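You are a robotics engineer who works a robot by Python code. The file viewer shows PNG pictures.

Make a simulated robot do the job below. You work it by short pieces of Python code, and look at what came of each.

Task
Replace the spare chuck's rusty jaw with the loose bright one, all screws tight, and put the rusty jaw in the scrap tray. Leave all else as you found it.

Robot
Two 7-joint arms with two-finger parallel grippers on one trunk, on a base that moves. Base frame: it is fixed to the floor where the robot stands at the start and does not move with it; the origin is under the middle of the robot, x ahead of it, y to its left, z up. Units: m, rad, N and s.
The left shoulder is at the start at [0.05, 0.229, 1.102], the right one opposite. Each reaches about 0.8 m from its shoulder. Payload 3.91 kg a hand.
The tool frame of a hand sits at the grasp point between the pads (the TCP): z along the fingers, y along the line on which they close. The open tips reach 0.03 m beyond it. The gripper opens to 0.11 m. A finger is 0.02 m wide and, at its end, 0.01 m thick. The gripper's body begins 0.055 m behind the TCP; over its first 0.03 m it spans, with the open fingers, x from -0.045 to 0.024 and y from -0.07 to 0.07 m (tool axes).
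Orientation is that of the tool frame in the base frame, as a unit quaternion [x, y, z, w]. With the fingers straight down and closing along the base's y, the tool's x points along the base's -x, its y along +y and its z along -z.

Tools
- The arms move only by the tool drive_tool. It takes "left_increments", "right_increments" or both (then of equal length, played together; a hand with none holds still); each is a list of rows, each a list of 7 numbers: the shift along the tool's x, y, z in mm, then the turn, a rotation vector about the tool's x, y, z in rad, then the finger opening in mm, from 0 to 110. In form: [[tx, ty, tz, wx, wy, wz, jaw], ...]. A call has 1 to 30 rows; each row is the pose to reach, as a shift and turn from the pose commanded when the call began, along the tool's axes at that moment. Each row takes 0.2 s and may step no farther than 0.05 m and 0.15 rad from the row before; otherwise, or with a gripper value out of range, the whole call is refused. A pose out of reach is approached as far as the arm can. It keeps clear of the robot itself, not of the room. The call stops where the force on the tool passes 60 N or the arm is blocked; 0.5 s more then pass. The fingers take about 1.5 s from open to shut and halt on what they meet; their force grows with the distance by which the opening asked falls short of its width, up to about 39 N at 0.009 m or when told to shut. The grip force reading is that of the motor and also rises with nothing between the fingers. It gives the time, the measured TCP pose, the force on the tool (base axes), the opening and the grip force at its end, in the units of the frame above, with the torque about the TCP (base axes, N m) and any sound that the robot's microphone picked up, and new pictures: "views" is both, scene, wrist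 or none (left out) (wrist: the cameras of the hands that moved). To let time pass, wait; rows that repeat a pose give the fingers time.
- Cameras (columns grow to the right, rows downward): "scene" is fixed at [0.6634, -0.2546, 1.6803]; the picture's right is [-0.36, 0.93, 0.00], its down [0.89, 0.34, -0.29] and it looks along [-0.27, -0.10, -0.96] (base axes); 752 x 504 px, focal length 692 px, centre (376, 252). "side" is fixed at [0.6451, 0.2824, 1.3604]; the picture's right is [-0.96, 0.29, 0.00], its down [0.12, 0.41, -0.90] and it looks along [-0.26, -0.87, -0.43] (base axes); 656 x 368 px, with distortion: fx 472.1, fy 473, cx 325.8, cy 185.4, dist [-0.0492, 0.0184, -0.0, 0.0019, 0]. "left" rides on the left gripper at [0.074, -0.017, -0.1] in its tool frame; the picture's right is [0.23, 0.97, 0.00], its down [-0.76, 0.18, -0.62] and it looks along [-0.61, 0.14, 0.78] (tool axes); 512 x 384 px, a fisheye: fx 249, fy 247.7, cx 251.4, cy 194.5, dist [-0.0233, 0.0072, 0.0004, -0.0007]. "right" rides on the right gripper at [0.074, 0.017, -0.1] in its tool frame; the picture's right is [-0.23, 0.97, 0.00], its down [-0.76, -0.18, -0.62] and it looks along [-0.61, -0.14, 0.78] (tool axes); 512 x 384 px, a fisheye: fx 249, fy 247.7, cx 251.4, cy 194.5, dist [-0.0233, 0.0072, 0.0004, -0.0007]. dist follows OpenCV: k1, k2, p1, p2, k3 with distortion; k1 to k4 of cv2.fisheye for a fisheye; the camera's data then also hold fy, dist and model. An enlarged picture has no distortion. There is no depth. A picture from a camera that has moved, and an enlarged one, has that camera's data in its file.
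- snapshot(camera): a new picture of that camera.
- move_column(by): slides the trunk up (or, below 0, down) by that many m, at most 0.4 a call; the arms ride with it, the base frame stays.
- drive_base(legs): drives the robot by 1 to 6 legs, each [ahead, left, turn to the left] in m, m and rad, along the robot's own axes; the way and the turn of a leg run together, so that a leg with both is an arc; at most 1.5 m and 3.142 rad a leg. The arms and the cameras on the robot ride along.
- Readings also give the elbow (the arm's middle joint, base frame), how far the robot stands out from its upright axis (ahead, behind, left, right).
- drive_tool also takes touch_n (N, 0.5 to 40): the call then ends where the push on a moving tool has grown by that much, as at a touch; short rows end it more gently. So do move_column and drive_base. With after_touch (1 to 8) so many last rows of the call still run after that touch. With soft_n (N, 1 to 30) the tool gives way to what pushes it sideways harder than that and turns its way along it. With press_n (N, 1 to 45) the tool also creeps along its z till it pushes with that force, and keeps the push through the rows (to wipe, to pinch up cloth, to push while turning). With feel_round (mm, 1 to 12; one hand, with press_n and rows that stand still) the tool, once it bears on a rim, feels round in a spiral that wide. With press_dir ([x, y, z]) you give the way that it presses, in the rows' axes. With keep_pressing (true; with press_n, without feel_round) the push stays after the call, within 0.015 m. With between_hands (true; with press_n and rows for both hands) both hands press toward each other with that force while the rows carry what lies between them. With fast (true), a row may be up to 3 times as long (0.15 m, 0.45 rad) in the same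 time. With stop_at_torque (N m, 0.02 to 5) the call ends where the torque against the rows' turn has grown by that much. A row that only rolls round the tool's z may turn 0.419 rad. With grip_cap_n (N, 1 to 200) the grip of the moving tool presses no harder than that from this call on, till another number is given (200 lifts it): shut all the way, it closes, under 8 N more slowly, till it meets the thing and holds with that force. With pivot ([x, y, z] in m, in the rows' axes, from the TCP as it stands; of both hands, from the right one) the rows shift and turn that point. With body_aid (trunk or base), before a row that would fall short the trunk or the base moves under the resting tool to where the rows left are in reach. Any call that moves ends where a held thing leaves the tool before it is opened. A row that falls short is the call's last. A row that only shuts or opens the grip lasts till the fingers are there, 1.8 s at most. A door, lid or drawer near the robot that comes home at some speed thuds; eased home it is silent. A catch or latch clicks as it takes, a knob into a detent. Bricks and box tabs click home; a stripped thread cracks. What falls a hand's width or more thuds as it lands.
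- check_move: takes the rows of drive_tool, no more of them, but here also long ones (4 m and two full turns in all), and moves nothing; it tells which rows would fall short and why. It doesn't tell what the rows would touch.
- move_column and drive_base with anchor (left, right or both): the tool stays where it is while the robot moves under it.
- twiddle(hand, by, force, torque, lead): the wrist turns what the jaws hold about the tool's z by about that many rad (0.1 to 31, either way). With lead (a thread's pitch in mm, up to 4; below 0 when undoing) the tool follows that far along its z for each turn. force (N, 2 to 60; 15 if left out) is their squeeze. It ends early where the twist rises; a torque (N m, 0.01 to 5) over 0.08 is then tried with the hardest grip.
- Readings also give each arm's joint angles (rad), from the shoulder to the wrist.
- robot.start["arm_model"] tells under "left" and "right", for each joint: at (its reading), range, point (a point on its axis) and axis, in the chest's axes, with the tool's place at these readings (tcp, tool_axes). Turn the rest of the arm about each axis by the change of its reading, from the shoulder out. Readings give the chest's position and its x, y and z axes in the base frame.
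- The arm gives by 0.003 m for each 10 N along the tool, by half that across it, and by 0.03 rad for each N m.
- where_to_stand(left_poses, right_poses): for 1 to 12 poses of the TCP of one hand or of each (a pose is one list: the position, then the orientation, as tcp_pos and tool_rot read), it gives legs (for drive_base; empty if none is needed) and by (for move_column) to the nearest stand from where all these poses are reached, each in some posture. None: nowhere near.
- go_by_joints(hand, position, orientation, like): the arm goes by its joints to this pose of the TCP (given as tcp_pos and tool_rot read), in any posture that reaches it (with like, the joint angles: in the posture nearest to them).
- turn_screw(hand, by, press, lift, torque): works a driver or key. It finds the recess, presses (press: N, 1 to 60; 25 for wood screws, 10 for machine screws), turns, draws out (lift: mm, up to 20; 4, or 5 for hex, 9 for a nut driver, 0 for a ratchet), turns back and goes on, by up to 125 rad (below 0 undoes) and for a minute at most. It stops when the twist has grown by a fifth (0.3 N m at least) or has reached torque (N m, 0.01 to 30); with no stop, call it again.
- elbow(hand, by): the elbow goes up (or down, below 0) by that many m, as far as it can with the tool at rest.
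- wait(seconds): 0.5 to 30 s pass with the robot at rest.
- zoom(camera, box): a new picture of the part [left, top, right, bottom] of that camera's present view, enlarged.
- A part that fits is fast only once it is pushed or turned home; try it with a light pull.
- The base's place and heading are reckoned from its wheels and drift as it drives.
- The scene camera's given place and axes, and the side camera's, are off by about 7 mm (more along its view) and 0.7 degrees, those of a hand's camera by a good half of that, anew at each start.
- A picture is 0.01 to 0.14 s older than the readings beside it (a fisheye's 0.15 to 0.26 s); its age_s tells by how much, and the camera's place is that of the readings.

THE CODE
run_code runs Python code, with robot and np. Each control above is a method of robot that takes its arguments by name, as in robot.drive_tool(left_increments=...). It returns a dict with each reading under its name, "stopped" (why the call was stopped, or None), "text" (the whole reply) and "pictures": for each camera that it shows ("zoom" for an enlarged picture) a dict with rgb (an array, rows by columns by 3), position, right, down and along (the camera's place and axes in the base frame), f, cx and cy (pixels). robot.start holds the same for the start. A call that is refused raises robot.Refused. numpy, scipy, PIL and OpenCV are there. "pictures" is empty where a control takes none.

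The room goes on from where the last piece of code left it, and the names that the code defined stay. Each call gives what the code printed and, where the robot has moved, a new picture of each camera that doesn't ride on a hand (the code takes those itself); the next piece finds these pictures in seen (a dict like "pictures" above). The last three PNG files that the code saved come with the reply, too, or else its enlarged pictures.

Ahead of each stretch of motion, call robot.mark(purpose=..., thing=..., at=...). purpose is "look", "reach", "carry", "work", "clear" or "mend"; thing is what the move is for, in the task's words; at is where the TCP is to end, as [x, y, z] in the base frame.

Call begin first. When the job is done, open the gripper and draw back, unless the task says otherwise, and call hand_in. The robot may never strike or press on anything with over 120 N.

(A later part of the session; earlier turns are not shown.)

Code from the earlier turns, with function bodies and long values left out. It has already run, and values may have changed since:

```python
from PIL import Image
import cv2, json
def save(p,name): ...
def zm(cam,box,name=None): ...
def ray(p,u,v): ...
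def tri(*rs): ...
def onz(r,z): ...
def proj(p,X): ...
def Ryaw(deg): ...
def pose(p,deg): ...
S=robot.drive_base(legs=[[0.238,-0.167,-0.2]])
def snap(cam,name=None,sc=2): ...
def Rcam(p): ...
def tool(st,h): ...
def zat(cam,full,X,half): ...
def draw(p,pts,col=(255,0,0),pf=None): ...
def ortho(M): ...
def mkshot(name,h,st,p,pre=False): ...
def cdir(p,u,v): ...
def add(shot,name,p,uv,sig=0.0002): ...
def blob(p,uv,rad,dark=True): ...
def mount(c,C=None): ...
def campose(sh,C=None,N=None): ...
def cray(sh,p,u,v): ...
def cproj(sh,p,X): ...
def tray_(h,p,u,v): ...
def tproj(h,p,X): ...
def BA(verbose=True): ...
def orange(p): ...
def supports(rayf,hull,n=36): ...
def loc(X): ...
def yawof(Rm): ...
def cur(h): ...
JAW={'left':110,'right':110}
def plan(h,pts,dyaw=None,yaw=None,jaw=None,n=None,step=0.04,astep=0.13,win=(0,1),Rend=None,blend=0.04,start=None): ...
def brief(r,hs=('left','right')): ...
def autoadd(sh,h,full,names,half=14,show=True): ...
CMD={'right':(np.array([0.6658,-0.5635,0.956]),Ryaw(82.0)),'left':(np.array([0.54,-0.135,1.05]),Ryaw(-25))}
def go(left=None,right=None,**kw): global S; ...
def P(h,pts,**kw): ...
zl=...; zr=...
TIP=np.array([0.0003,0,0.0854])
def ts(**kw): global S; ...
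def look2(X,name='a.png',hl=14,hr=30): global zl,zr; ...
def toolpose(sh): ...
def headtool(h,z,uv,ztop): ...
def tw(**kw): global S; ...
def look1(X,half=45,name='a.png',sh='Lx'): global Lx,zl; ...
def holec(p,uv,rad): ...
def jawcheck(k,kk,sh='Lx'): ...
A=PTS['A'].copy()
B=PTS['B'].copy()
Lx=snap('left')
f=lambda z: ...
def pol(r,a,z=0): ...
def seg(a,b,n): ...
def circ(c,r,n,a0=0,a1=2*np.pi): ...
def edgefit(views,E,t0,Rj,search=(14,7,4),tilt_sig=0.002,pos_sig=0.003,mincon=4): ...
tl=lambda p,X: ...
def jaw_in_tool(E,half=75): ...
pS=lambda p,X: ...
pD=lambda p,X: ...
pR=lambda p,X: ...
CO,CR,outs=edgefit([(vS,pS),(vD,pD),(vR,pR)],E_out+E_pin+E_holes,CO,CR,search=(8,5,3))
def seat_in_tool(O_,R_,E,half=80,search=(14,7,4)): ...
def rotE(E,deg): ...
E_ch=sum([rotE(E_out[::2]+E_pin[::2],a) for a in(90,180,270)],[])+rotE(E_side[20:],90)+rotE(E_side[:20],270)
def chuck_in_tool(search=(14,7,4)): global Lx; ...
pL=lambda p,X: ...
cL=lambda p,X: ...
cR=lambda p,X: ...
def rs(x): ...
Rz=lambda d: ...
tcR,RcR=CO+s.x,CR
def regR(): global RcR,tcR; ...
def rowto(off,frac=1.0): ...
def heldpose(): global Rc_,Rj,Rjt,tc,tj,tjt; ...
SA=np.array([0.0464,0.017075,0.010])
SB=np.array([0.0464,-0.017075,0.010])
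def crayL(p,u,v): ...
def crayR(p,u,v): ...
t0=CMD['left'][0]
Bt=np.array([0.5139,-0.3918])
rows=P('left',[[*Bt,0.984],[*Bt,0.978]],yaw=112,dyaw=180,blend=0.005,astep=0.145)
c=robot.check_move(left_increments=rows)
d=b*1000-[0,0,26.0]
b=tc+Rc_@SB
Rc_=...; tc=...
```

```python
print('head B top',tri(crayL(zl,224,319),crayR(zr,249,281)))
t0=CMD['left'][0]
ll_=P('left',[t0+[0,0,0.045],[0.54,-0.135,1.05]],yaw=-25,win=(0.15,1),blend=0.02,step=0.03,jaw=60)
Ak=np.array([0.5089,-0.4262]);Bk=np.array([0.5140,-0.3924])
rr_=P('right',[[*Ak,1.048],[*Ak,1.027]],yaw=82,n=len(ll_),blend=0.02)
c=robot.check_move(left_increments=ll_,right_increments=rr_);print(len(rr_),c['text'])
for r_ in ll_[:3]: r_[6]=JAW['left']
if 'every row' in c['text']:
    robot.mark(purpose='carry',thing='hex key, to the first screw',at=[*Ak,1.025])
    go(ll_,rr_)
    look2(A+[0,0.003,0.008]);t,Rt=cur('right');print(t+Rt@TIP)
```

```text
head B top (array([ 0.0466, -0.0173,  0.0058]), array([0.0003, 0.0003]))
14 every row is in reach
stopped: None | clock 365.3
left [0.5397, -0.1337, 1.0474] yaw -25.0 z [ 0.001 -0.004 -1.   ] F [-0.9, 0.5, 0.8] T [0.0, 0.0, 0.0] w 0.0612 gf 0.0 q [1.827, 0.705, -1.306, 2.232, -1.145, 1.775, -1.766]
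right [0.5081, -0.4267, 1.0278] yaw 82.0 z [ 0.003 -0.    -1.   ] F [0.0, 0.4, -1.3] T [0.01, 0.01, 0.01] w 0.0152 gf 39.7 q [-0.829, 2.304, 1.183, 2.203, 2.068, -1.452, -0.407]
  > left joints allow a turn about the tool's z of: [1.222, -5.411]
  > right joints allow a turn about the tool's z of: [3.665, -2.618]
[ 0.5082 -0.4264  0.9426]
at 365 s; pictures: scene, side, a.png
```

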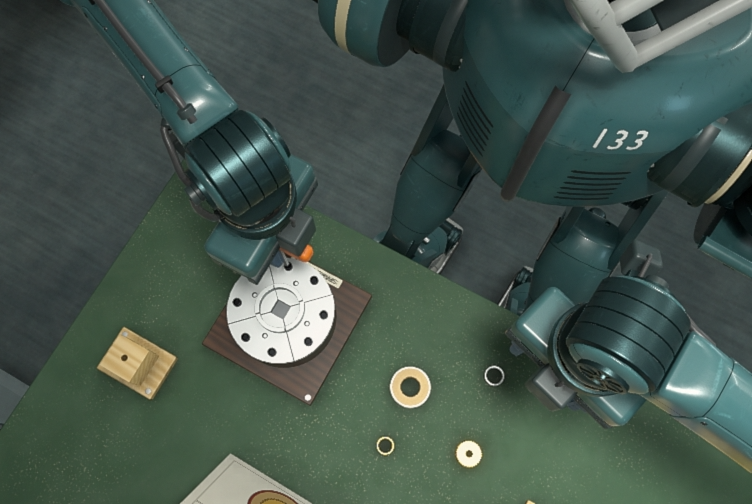

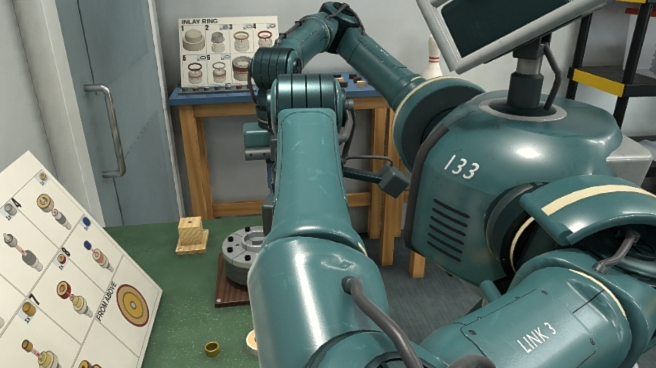

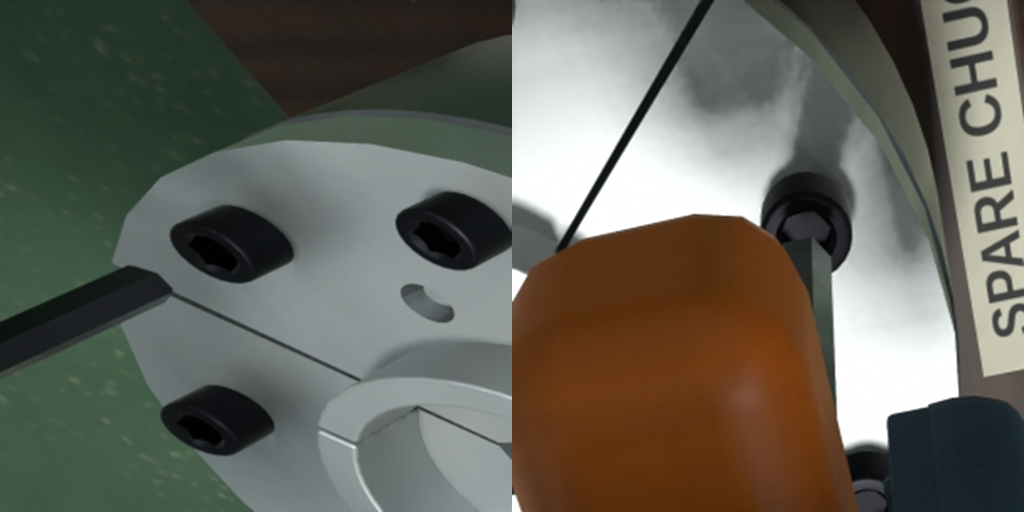

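```python
hd,e=tri(cray('Lx',zl,212,251),cray('Rx',zr,294,233));tp,e=tri(cray('Lx',zl,150,279),cray('Rx',zr,293,260));print(tp-hd)
robot.mark(purpose='work',thing='first screw of the bright jaw',at=[*Ak,1.016])
ts(by=10,press=10,lift=5,torque=2.0)
look2(A+[0,0.003,0.008])
zm('scene',[270,250,330,296],'b.png');
```

```text
[-0.     -0.0005  0.0083]
stopped: the grip bears no more twist | clock 433.7
right [0.5097, -0.4275, 1.0174] yaw -70.9 z [ 0.004 -0.005 -1.   ] F [0.5, -0.6, -0.5] T [-0.07, -0.02, 0.02] w 0.0152 gf 39.1 q [-0.422, 2.56, 0.665, 2.217, 2.313, -1.086, 2.025]
  > turned: 0.977
  > stopped: the grip bears no more twist
tip [ 0.5087 -0.4272  0.9319]
at 434 s; pictures: scene, side, a.png, b.png
```

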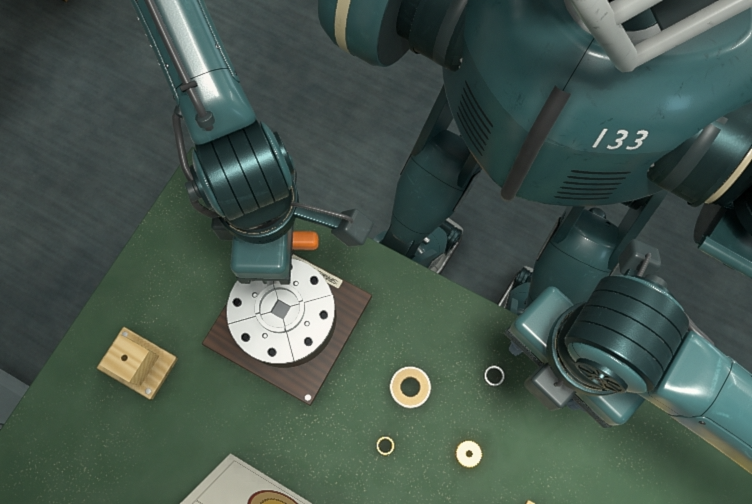

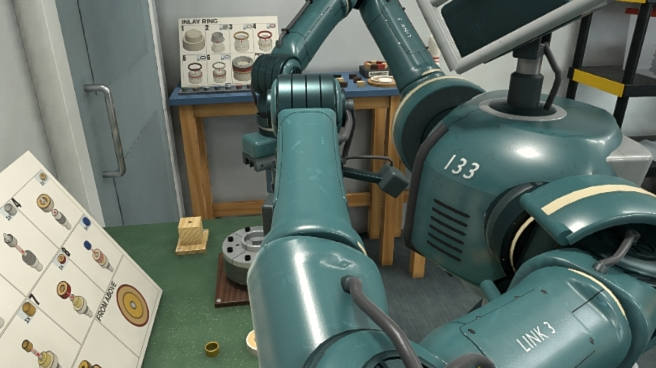

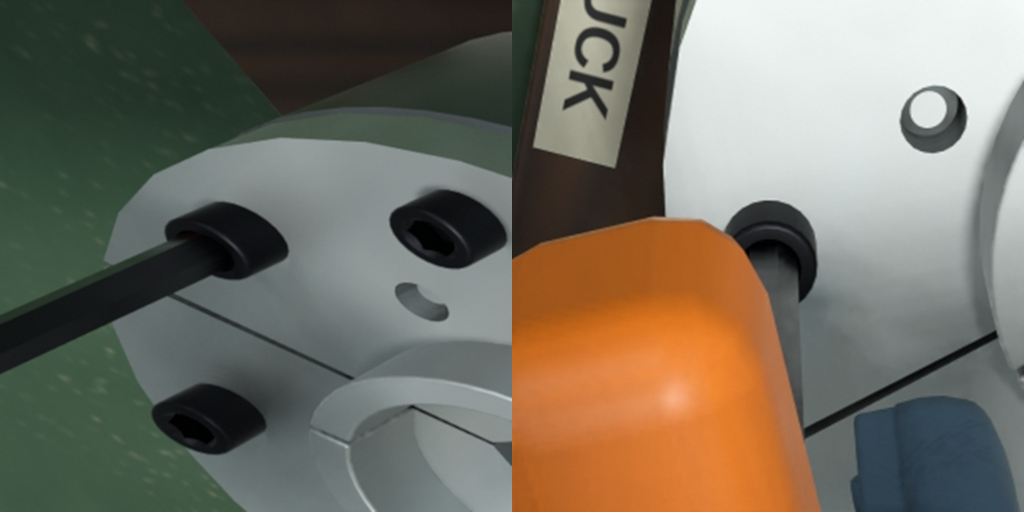

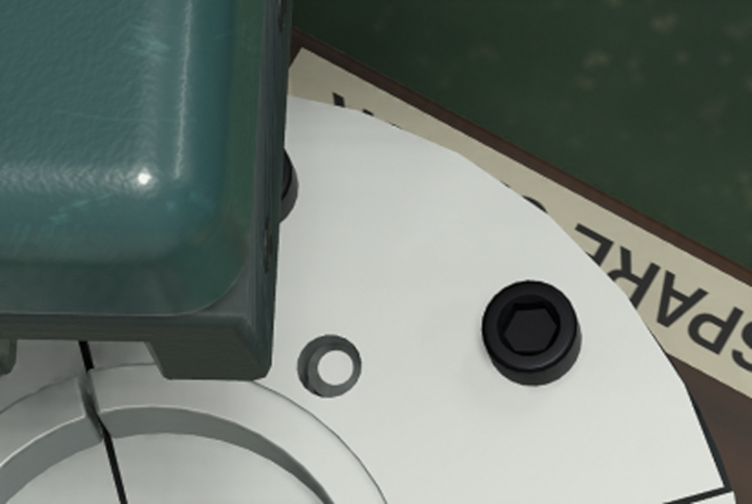

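```python
def heights():
    global Lx
    Lx=snap('left');mkshot('Lx','left',S,Lx);t,Rt=toolpose('Lx')
    vs=[(zat('left',Lx,CO+CR@q,17),tl) for q in([0.012,0.038,0],[0.01,-0.035,0],[-0.04,0,0])]
    tc,Rc_,outs=edgefit(vs,E_ch,Rt.T@(CO-t),Rt.T@CR,search=(20,10,5,3),pos_sig=0.001)
    ims=[]
    for k,ang,s in(('A',0,1),('B',0,-1),('H',90,-1),('G',90,1),('C',270,1),('D',270,-1),('E',180,1),('F',180,-1)):
        X=Rz(ang)@[0.0464,s*0.017075,0];z=zat('left',Lx,CO+CR@(X+[0,0,.003]),9);pf=lambda X:tproj('left',z,tc+Rc_@X)
        g=z['rgb'].astype(float).max(2);c=pf(X+[0,0,.003]);up=pf(X+[0,0,.004])-c;sc_=np.linalg.norm(up);up/=sc_
        m=cv2.morphologyEx((g<42).astype(np.uint8),cv2.MORPH_CLOSE,np.ones((7,7),np.uint8));n,lab=cv2.connectedComponents(m);yy,xx=np.nonzero(lab==lab[int(c[1]),int(c[0])])
        pr=(np.c_[xx,yy]-c)@up;mod=np.array([(pf(X+pol(0.005,a,zz))-c)@up for a in np.linspace(0,6.28,60) for zz in(0,0.006)])
        print(k,'bottom %.2f top %.2f mm'%((pr.min()-mod.min())/sc_,(pr.max()-mod.max())/sc_));ims.append(cv2.resize(z['rgb'],(380,380)))
    Image.fromarray(np.vstack([np.hstack(ims[:4]),np.hstack(ims[4:])])).save('c.png')
heights()
```

```text
fit [-0.9576 -1.1146  0.0443 -1.8818  0.2501 -3.2523] inliers 124 / 144
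A bottom 0.16 top 14.04 mm
B bottom 0.40 top -0.22 mm
H bottom -0.04 top -0.54 mm
G bottom 0.21 top -0.58 mm
C bottom 0.32 top -0.47 mm
D bottom 0.30 top -0.50 mm
E bottom 0.14 top -0.65 mm
F bottom 0.21 top -0.58 mm
at 434 s; pictures: c.png
```

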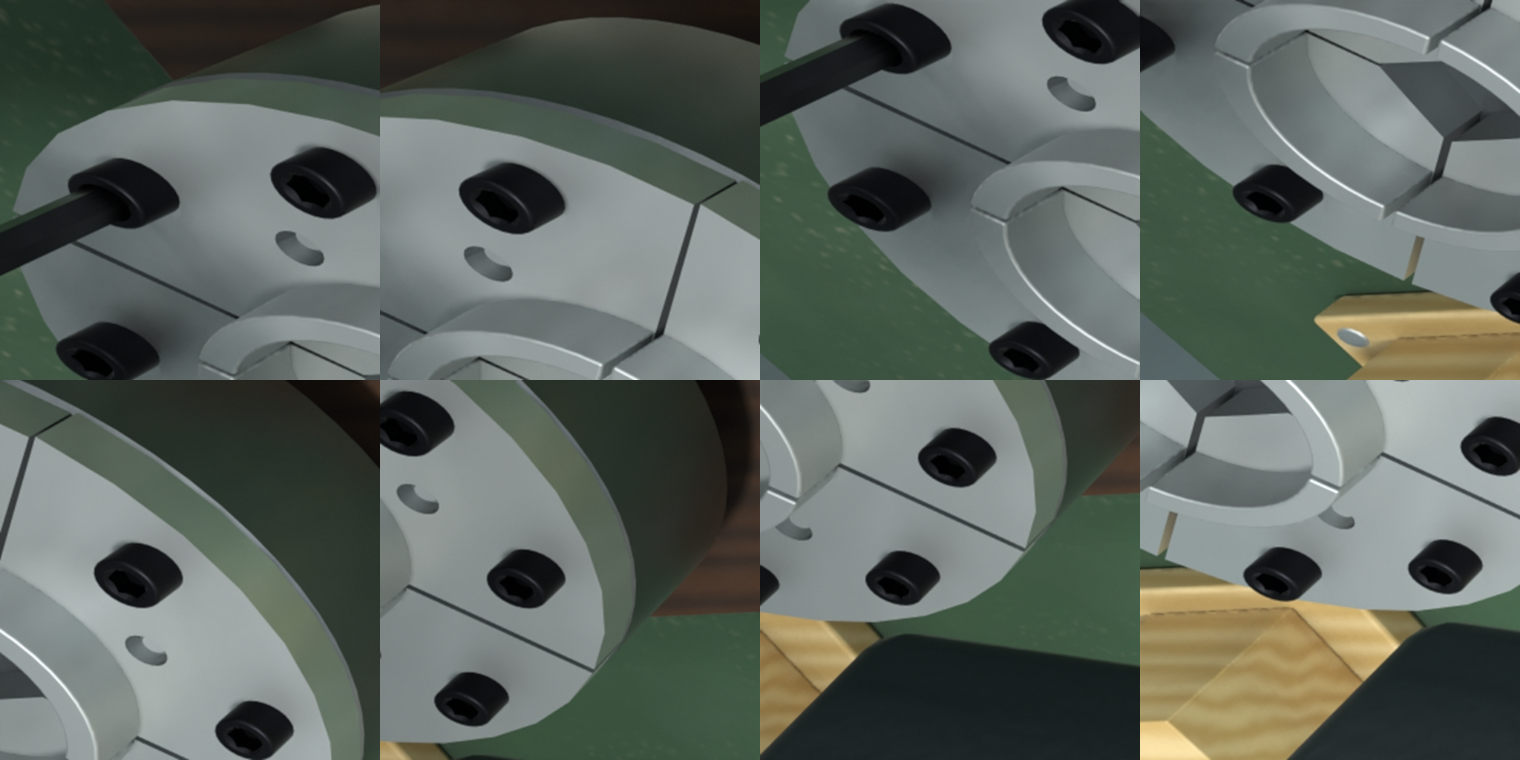

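```python
robot.mark(purpose='carry',thing='hex key, to the second screw',at=[*Bk,1.025])
t0=CMD['right'][0]
rows=P('right',[t0+[0,0,0.016],[*Bk,1.034],[*Bk,1.0255]],yaw=82,dyaw=153,blend=0.006,win=(0.18,1),astep=0.145)
c=robot.check_move(right_increments=rows);print(len(rows),c['text'])
if 'every row' in c['text']:
    go(right=rows)
    look2(B+[0,0.0,0.008]);t,Rt=cur('right');print(t+Rt@TIP)
    heights()
```

```text
24 every row is in reach
stopped: None | clock 438.8
right [0.5155, -0.3937, 1.0237] yaw 82.1 z [ 0.002  0.004 -1.   ] F [0.3, -0.9, 0.3] T [0.0, 0.02, 0.0] w 0.0152 gf 38.9 q [-0.927, 2.405, 1.288, 2.178, 2.053, -1.45, -0.305]
  > right joints allow a turn about the tool's z of: [3.491, -2.793]
[ 0.5152 -0.3934  0.9394]
fit [-1.2569 -1.4874  0.1021 -2.489   0.0172 -4.94  ] inliers 127 / 145
A bottom 0.14 top -0.49 mm
B bottom 0.38 top 18.17 mm
H bottom -41.85 top 10.60 mm
G bottom 0.15 top -0.62 mm
C bottom 0.34 top -0.49 mm
D bottom 0.34 top -0.59 mm
E bottom 0.11 top -0.68 mm
F bottom 0.17 top -0.59 mm
at 439 s; pictures: scene, side, a.png, c.png
```

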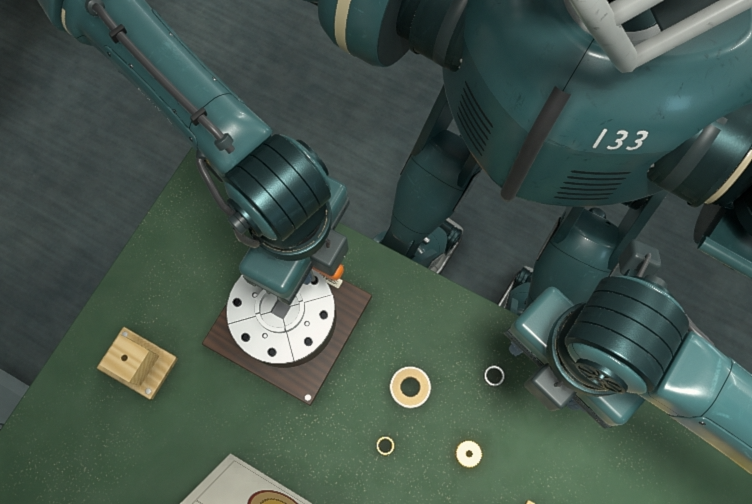

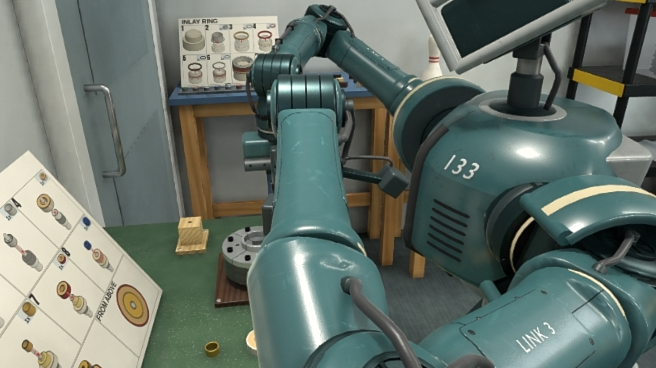

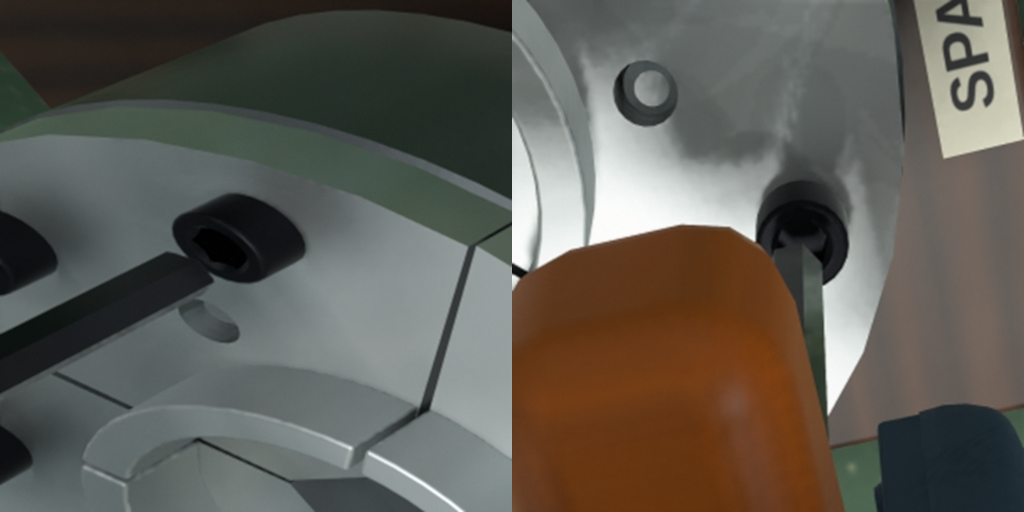

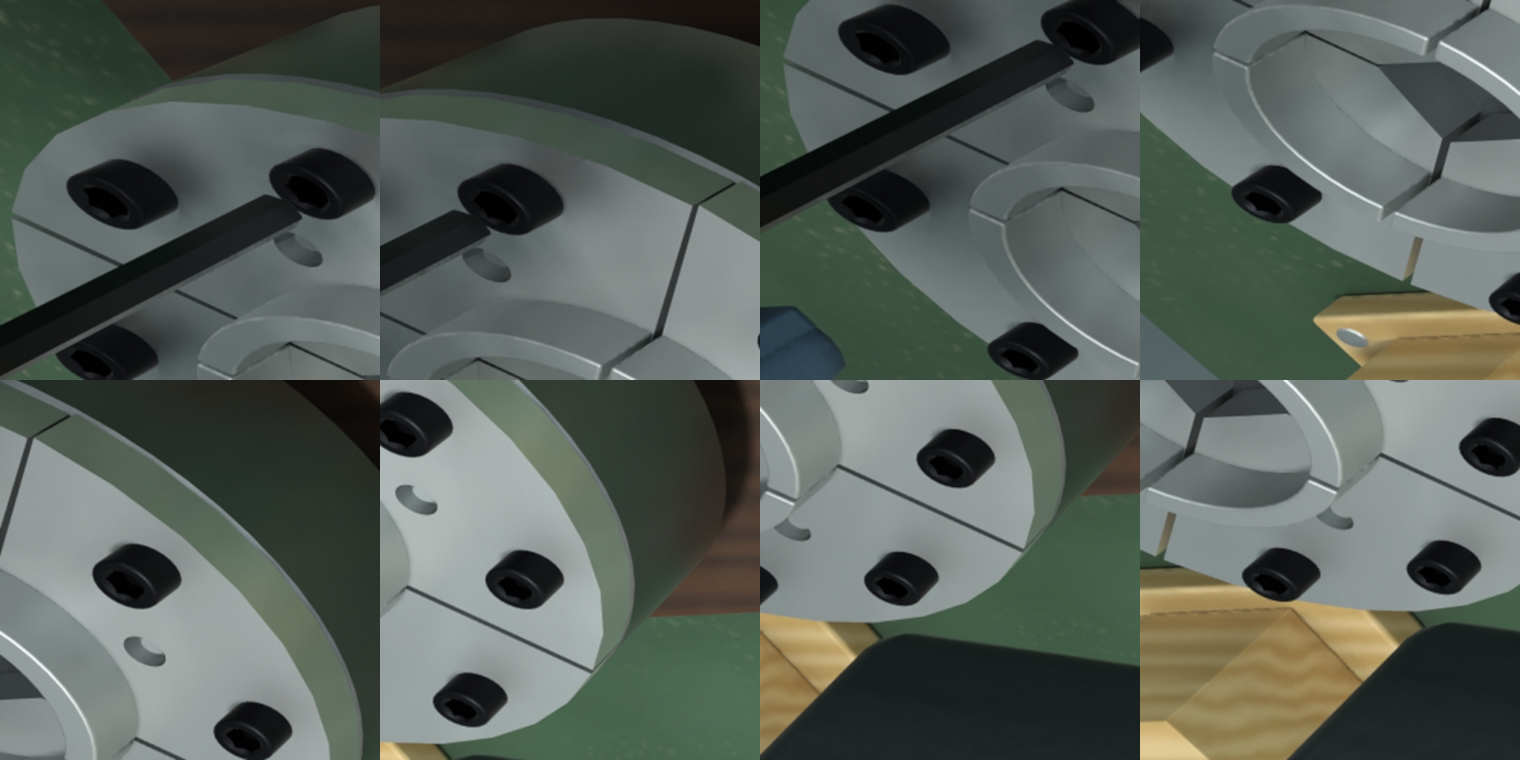

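```python
hd,e=tri(cray('Lx',zl,218,247),cray('Rx',zr,290,243));tp,e=tri(cray('Lx',zl,190,267),cray('Rx',zr,283,266));print(tp-hd)
robot.mark(purpose='work',thing='second screw of the bright jaw',at=[*Bk,1.016])
if np.hypot(*(tp-hd)[:2])<0.0018:
    ts(by=10,press=10,lift=5,torque=2.0)
    look2(B+[0,0.0,0.008]);heights()
```

```text
[0.0007 0.0002 0.0047]
stopped: None | clock 509.0
right [0.5128, -0.3928, 1.0259] yaw -81.1 z [ 0.018 -0.01  -1.   ] F [0.2, -0.4, -0.1] T [-0.01, -0.01, -0.02] w 0.0152 gf 38.8 q [-0.527, 2.573, 0.859, 2.194, 2.272, -1.15, 2.354]
  > turned: 0.89
tip [ 0.5139 -0.3934  0.941 ]
fit [-0.7211 -1.3674  0.4158 -3.1407 -0.3521 -5.4133] inliers 125 / 141
A bottom 0.12 top -0.53 mm
B bottom 0.21 top 17.85 mm
H bottom -41.81 top 10.78 mm
G bottom 0.17 top -0.60 mm
C bottom 0.33 top -0.47 mm
D bottom 0.33 top -0.60 mm
E bottom 0.18 top -0.69 mm
F bottom 0.16 top -0.55 mm
at 509 s; pictures: scene, side, a.png, c.png
```

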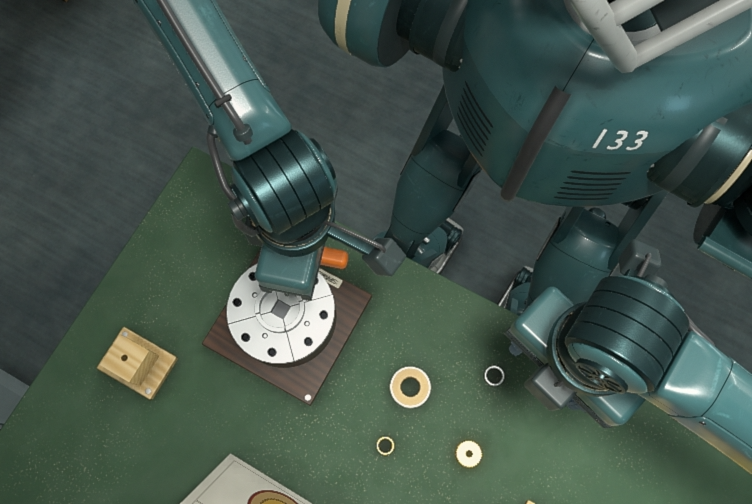

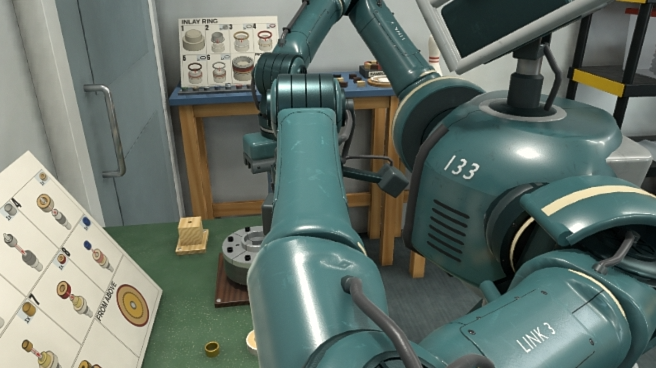

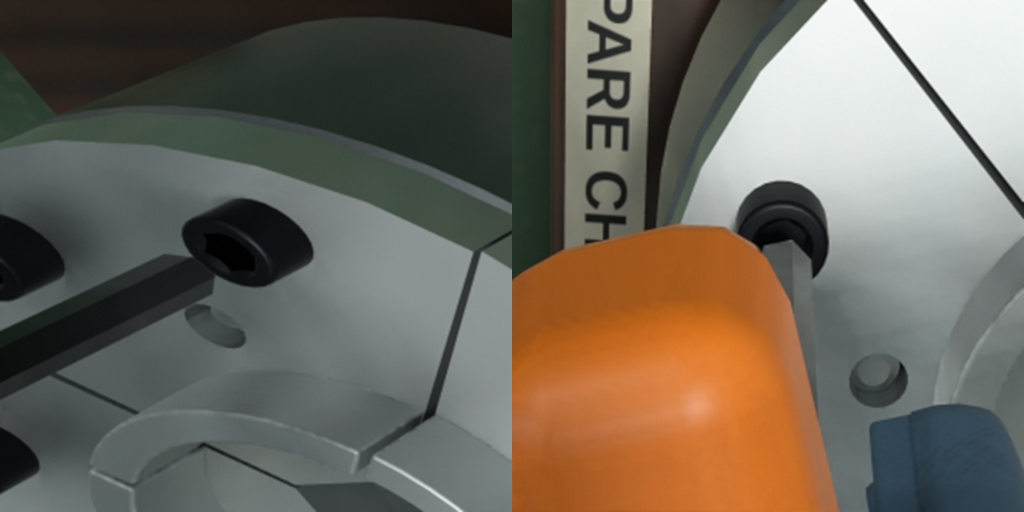

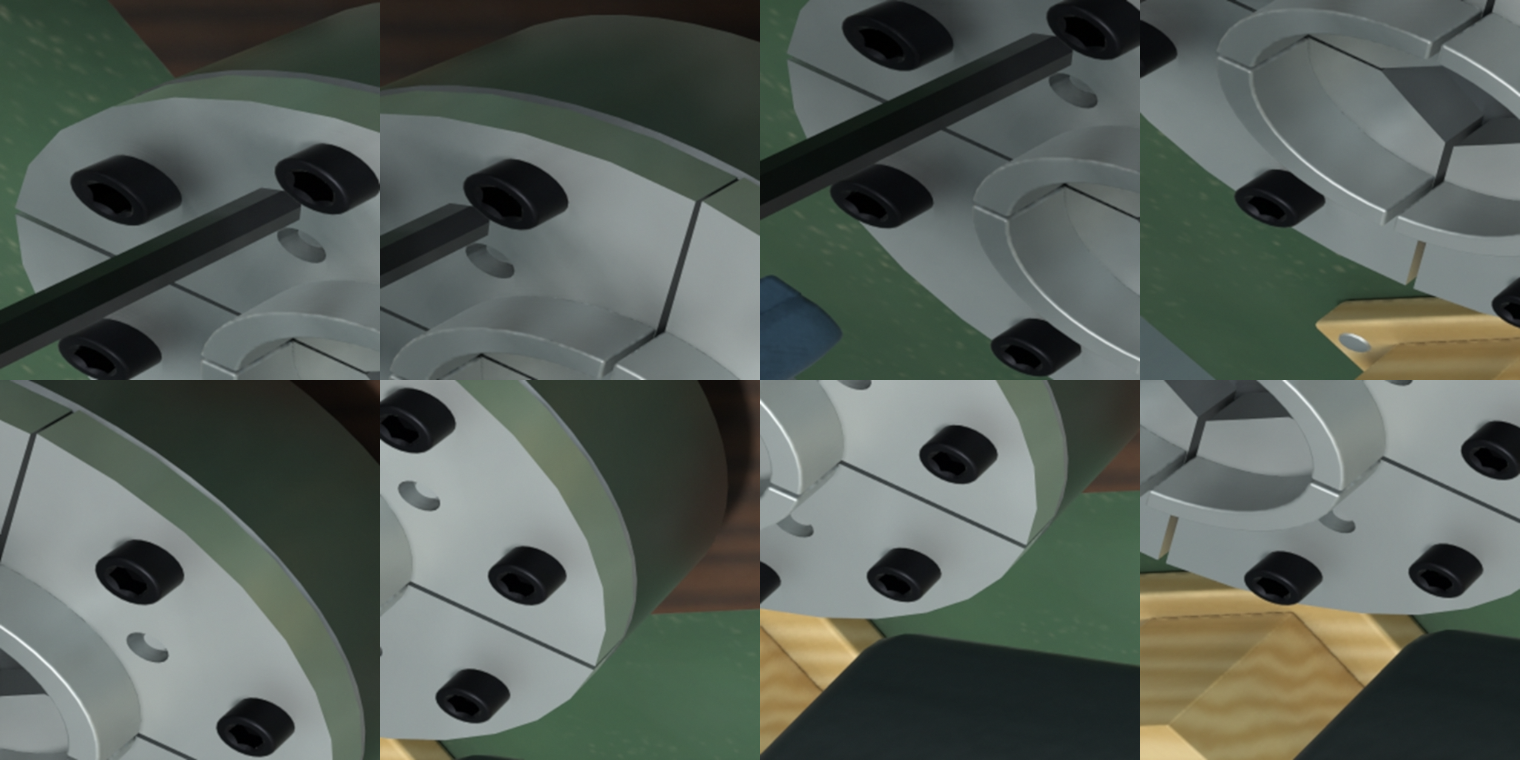

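```python
rows=P('right',[[0.5140,-0.3928,1.0255]],yaw=60,dyaw=140,astep=0.145)
go(right=rows)
look2(B+[0,0.0,0.008]);t,Rt=cur('right');print(t+Rt@TIP)
```

```text
stopped: None | clock 513.0
right [0.5134, -0.3931, 1.0259] yaw 60.2 z [ 0.009 -0.008 -1.   ] F [-0.1, -0.6, -1.1] T [-0.01, -0.03, -0.02] w 0.0152 gf 39.1 q [-0.906, 2.409, 1.274, 2.187, 2.054, -1.442, 0.084]
  > right joints allow a turn about the tool's z of: [2.967, -3.142]
[ 0.5138 -0.3934  0.94  ]
at 513 s; pictures: scene, side, a.png
```

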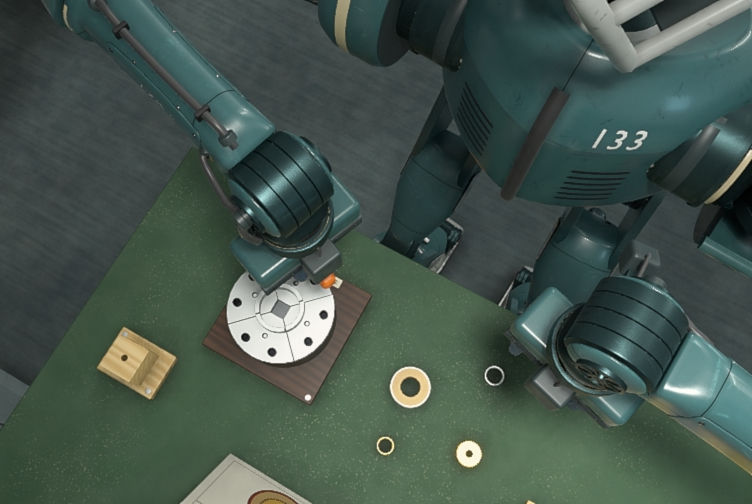

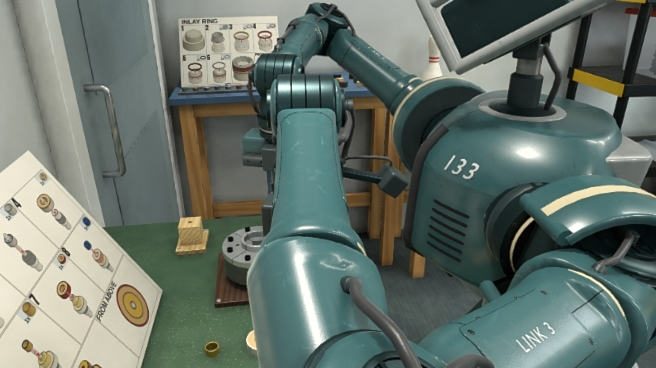

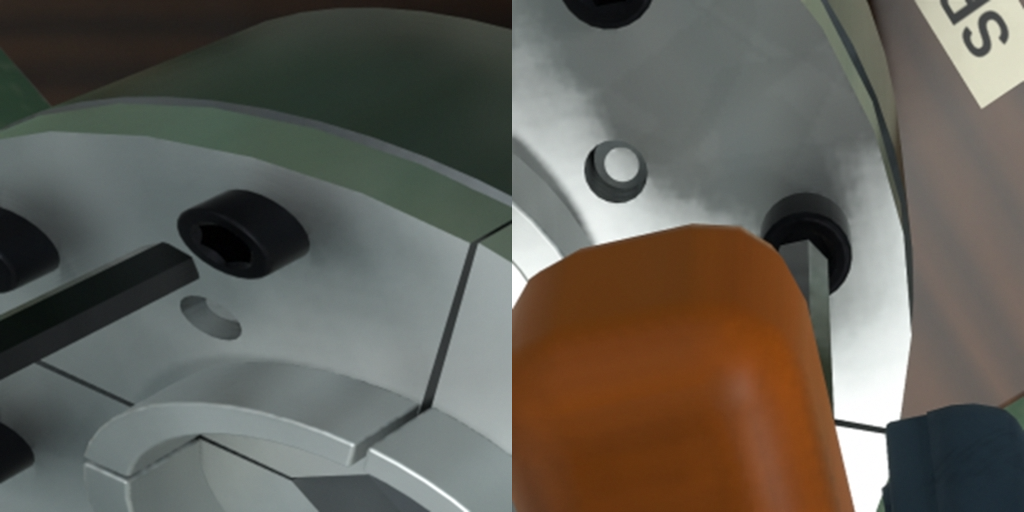

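```python
hd,e=tri(cray('Lx',zl,222,243),cray('Rx',zr,294,254));tp,e=tri(cray('Lx',zl,178,260),cray('Rx',zr,290,264));d=hd-tp;print(d)
t,Rt=cur('right');Re=Ryaw(60);tipn=t+Rt@TIP+[d[0],d[1],0]
go(right=plan('right',[tipn-Re@TIP],Rend=Re,n=1))
ts(by=6,press=10,lift=5,torque=2.0)
look2(B+[0,0.0,0.008]);heights()
```

```text
[ 0.0003  0.0009 -0.0049]
stopped: None | clock 513.7
right [0.5148, -0.393, 1.024] yaw 59.6 z [-0.006  0.006 -1.   ] F [0.0, 0.3, -0.5] T [0.04, 0.05, 0.01] w 0.0152 gf 38.5 q [-0.911, 2.409, 1.274, 2.173, 2.066, -1.443, 0.08]
  > right joints allow a turn about the tool's z of: [2.967, -3.142]
stopped: the grip bears no more twist | clock 526.5
right [0.5145, -0.3936, 1.016] yaw 6.4 z [ 0.019  0.015 -1.   ] F [-0.4, -1.0, -0.1] T [-0.03, 0.0, 0.03] w 0.0152 gf 39.0 q [-0.749, 2.447, 1.072, 2.204, 2.112, -1.281, 0.949]
  > turned: 0.733
  > stopped: the grip bears no more twist
tip [ 0.5154 -0.3926  0.931 ]
fit [-0.8509 -1.221  -0.1057 -2.9588  0.2034 -4.1   ] inliers 127 / 143
A bottom 0.04 top -0.50 mm
B bottom 0.15 top 18.09 mm
H bottom -41.92 top 2.48 mm
G bottom 0.18 top -0.58 mm
C bottom 0.34 top -0.49 mm
D bottom 0.30 top -0.58 mm
E bottom 0.21 top -0.68 mm
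F bottom 0.23 top -0.56 mm
at 526 s; pictures: scene, side, a.png, c.png
```

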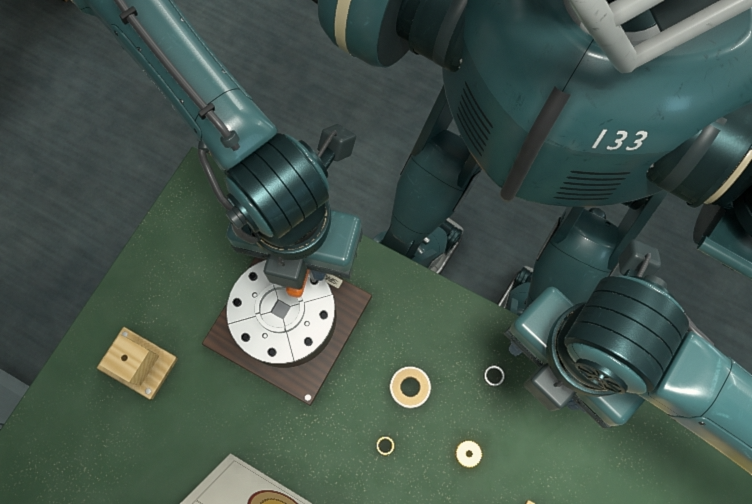

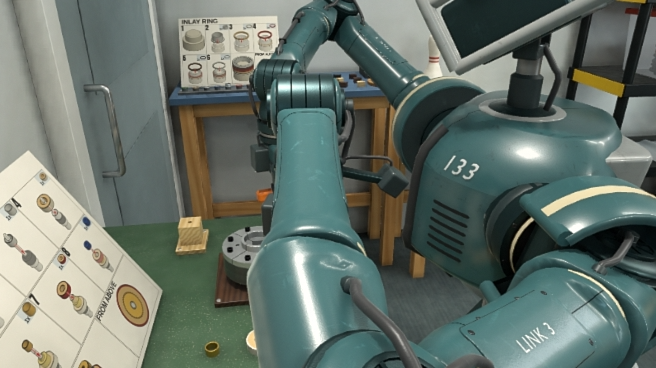

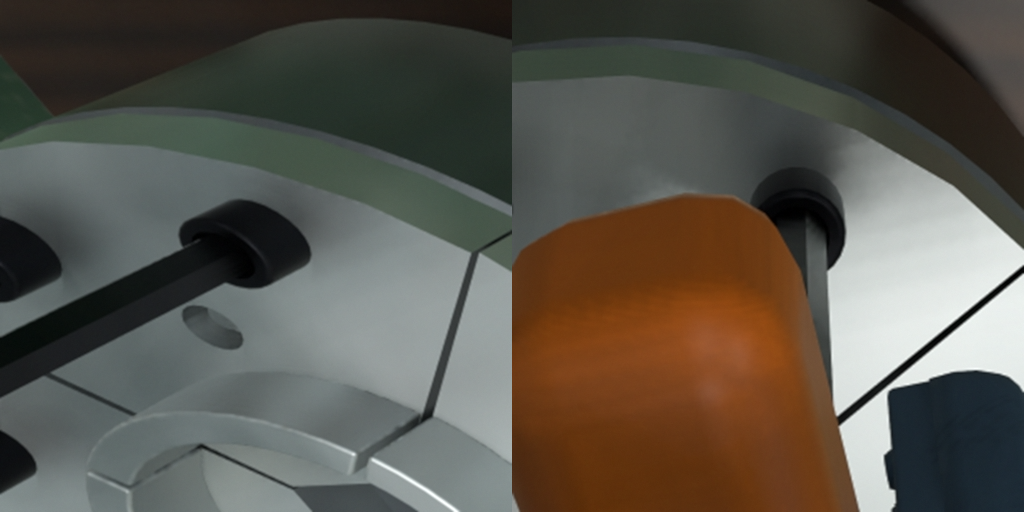

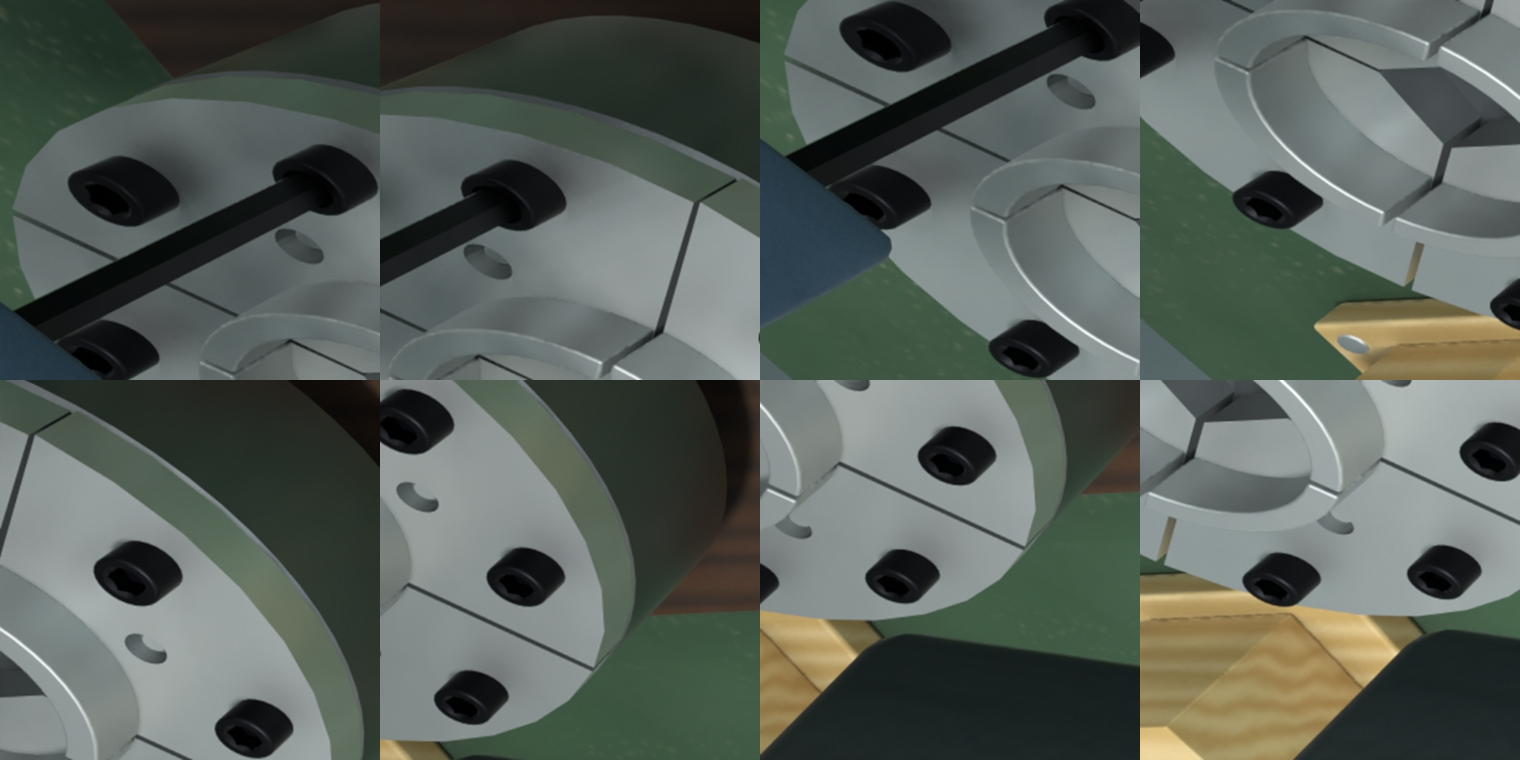

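```python
robot.mark(purpose='work',thing='second screw of the bright jaw',at=CMD['right'][0].tolist())
go(right=[[0,0,0.5,0,0,a,0] for a in(0.05,0.10,0.14,0.18,0.22)],stop_at_torque=1.2)
look2(B+[0,0.0,0.008])
```

```text
stopped: None | clock 528.5
right [0.5146, -0.3932, 1.016] yaw -4.9 z [ 0.016  0.007 -1.   ] F [0.5, 2.0, 3.2] T [-0.12, 0.05, 0.77] w 0.0153 gf 38.4 q [-0.714, 2.468, 1.033, 2.203, 2.129, -1.257, 1.136]
  > right joints allow a turn about the tool's z of: [1.92, -4.189]
at 528 s; pictures: scene, side, a.png
```

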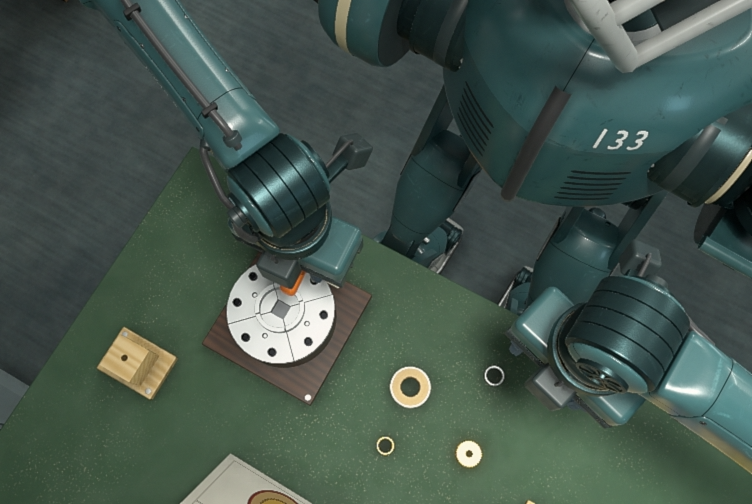

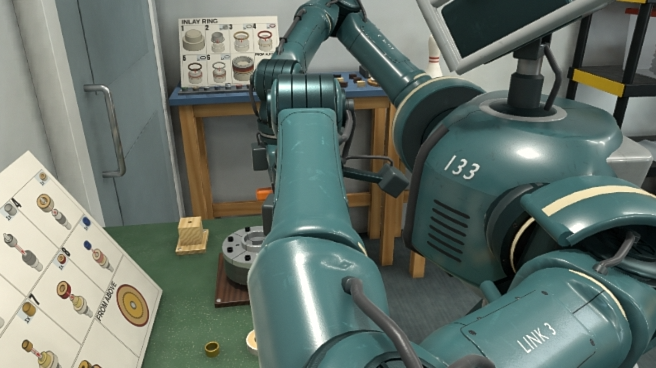

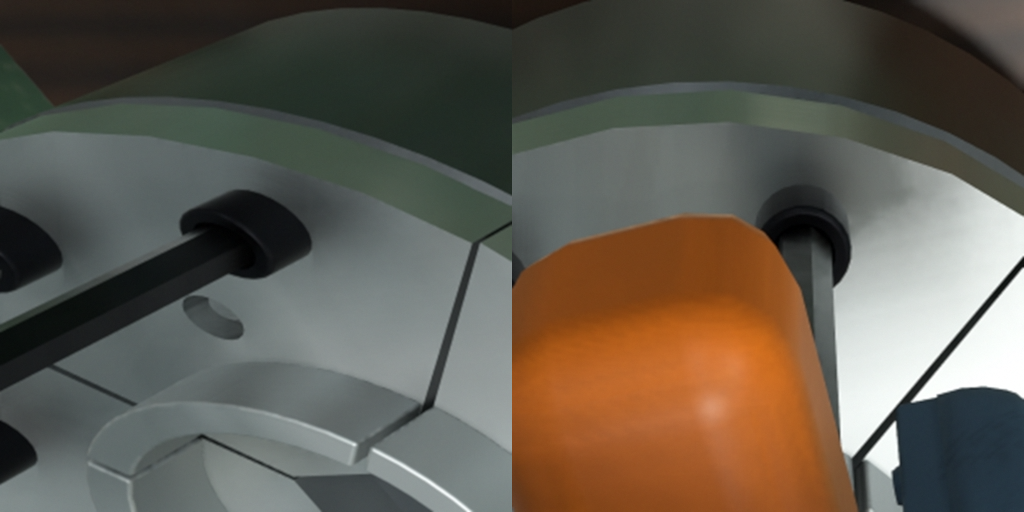

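```python
robot.mark(purpose='work',thing='first screw of the bright jaw, final pass',at=[*Ak,1.016])
go(right=[[0,0,0,0,0,-0.12,0],[0,0,-2,0,0,-0.17,0],[0,0,-8,0,0,-0.17,0],[0,0,-14,0,0,-0.2,0]])
CMD['right']=cur('right')
rows=P('right',[[*Ak,1.031],[*Ak,1.0225]],yaw=47.5,blend=0.006)
go(right=rows)
look2(A+[0,0.003,0.006],hl=11,hr=22);t,Rt=cur('right');print(t+Rt@TIP)
zA=zm('scene',[275,252,305,280],'b.png')
```

```text
stopped: None | clock 529.6
right [0.515, -0.3943, 1.0291] yaw 4.9 z [ 0.015  0.019 -1.   ] F [-0.1, -0.3, -0.1] T [-0.02, 0.01, -0.03] w 0.0152 gf 39.2 q [-0.73, 2.44, 1.091, 2.183, 2.147, -1.316, 0.958]
  > right joints allow a turn about the tool's z of: [2.094, -4.014]
stopped: None | clock 531.5
right [0.5099, -0.4258, 1.0223] yaw 47.6 z [ 0.008 -0.008 -1.   ] F [0.2, 0.0, -0.6] T [0.0, 0.02, 0.03] w 0.0152 gf 38.9 q [-0.817, 2.316, 1.157, 2.215, 2.058, -1.428, 0.197]
  > right joints allow a turn about the tool's z of: [2.967, -3.142]
[ 0.51   -0.4262  0.9377]
at 531 s; pictures: scene, side, a.png, b.png
```

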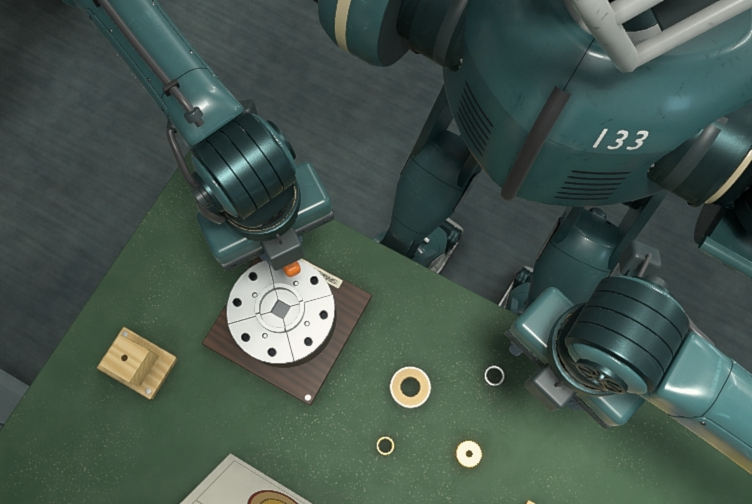

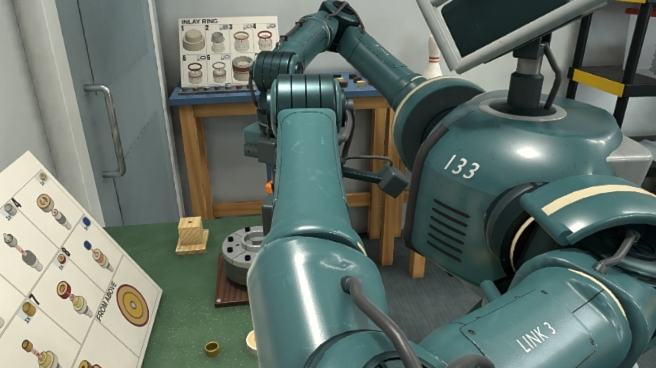

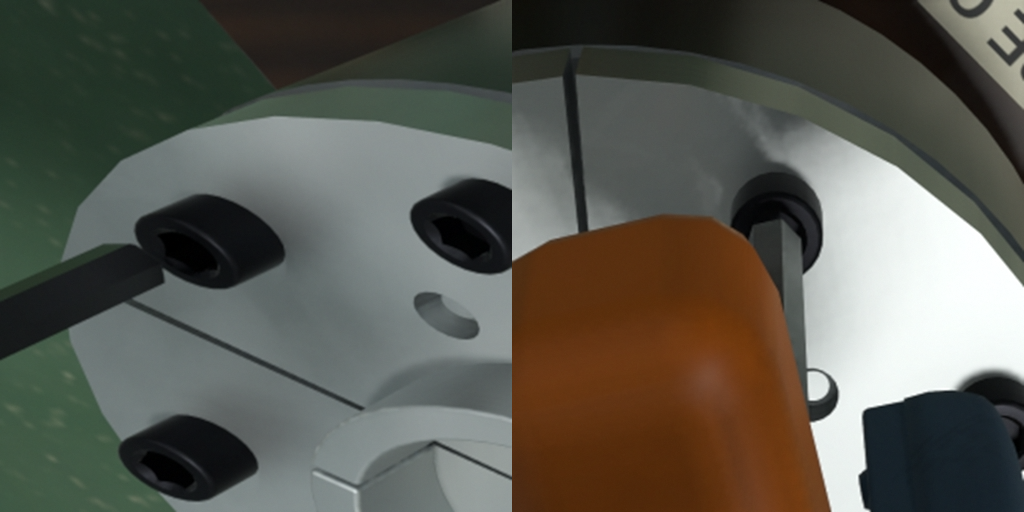

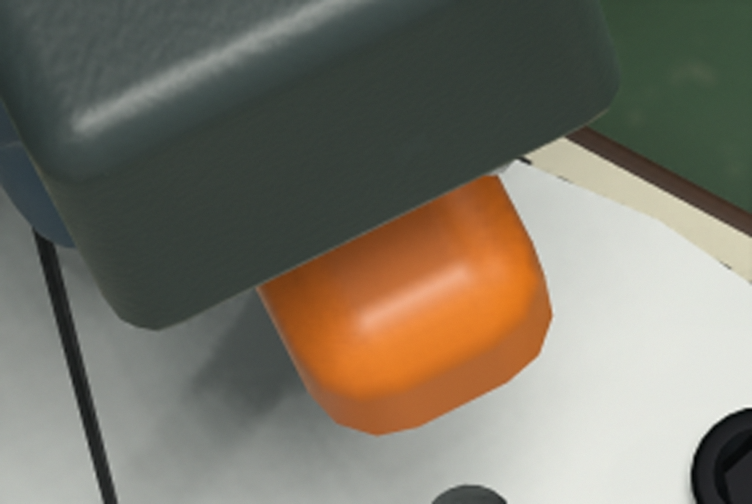

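```python
hd,e=tri(cray('Lx',zl,186,255),cray('Rx',zr,265,235));tp,e2=tri(cray('Lx',zl,135.5,262.5),cray('Rx',zr,263,243));d=hd-tp;print(d,e,e2)
t,Rt=cur('right');dt=Rt.T@d*1000
go(right=[[dt[0],dt[1],z,0,0,0,0] for z in(dt[2]-2,dt[2]-0.5,dt[2]+1,dt[2]+2.5,dt[2]+4)],touch_n=4)
look2(A+[0,0.003,0.006],hl=11,hr=22);t,Rt=cur('right');print(t+Rt@TIP)
```

```text
[ 0.001   0.0006 -0.0042] [0.0001 0.0001] [0.0002 0.0002]
stopped: stopped in row 4 (right hand): the force on the tool changed by as much as was asked; the commanded pose now lies on the row's line, as far along as the tool got | clock 532.8
right [0.5096, -0.4254, 1.0202] yaw 47.6 z [ 0.009 -0.005 -1.   ] F [0.0, 0.2, 0.1] T [0.02, -0.04, 0.01] w 0.0152 gf 39.0 q [-0.822, 2.316, 1.15, 2.218, 2.049, -1.417, 0.201]
  > right joints allow a turn about the tool's z of: [2.967, -3.142]
  > stopped in row 4 (right hand): the force on the tool changed by as much as was asked; the commanded pose now lies on the row's line, as far along as the tool got
[ 0.5102 -0.4259  0.9349]
at 533 s; pictures: scene, side, a.png
```

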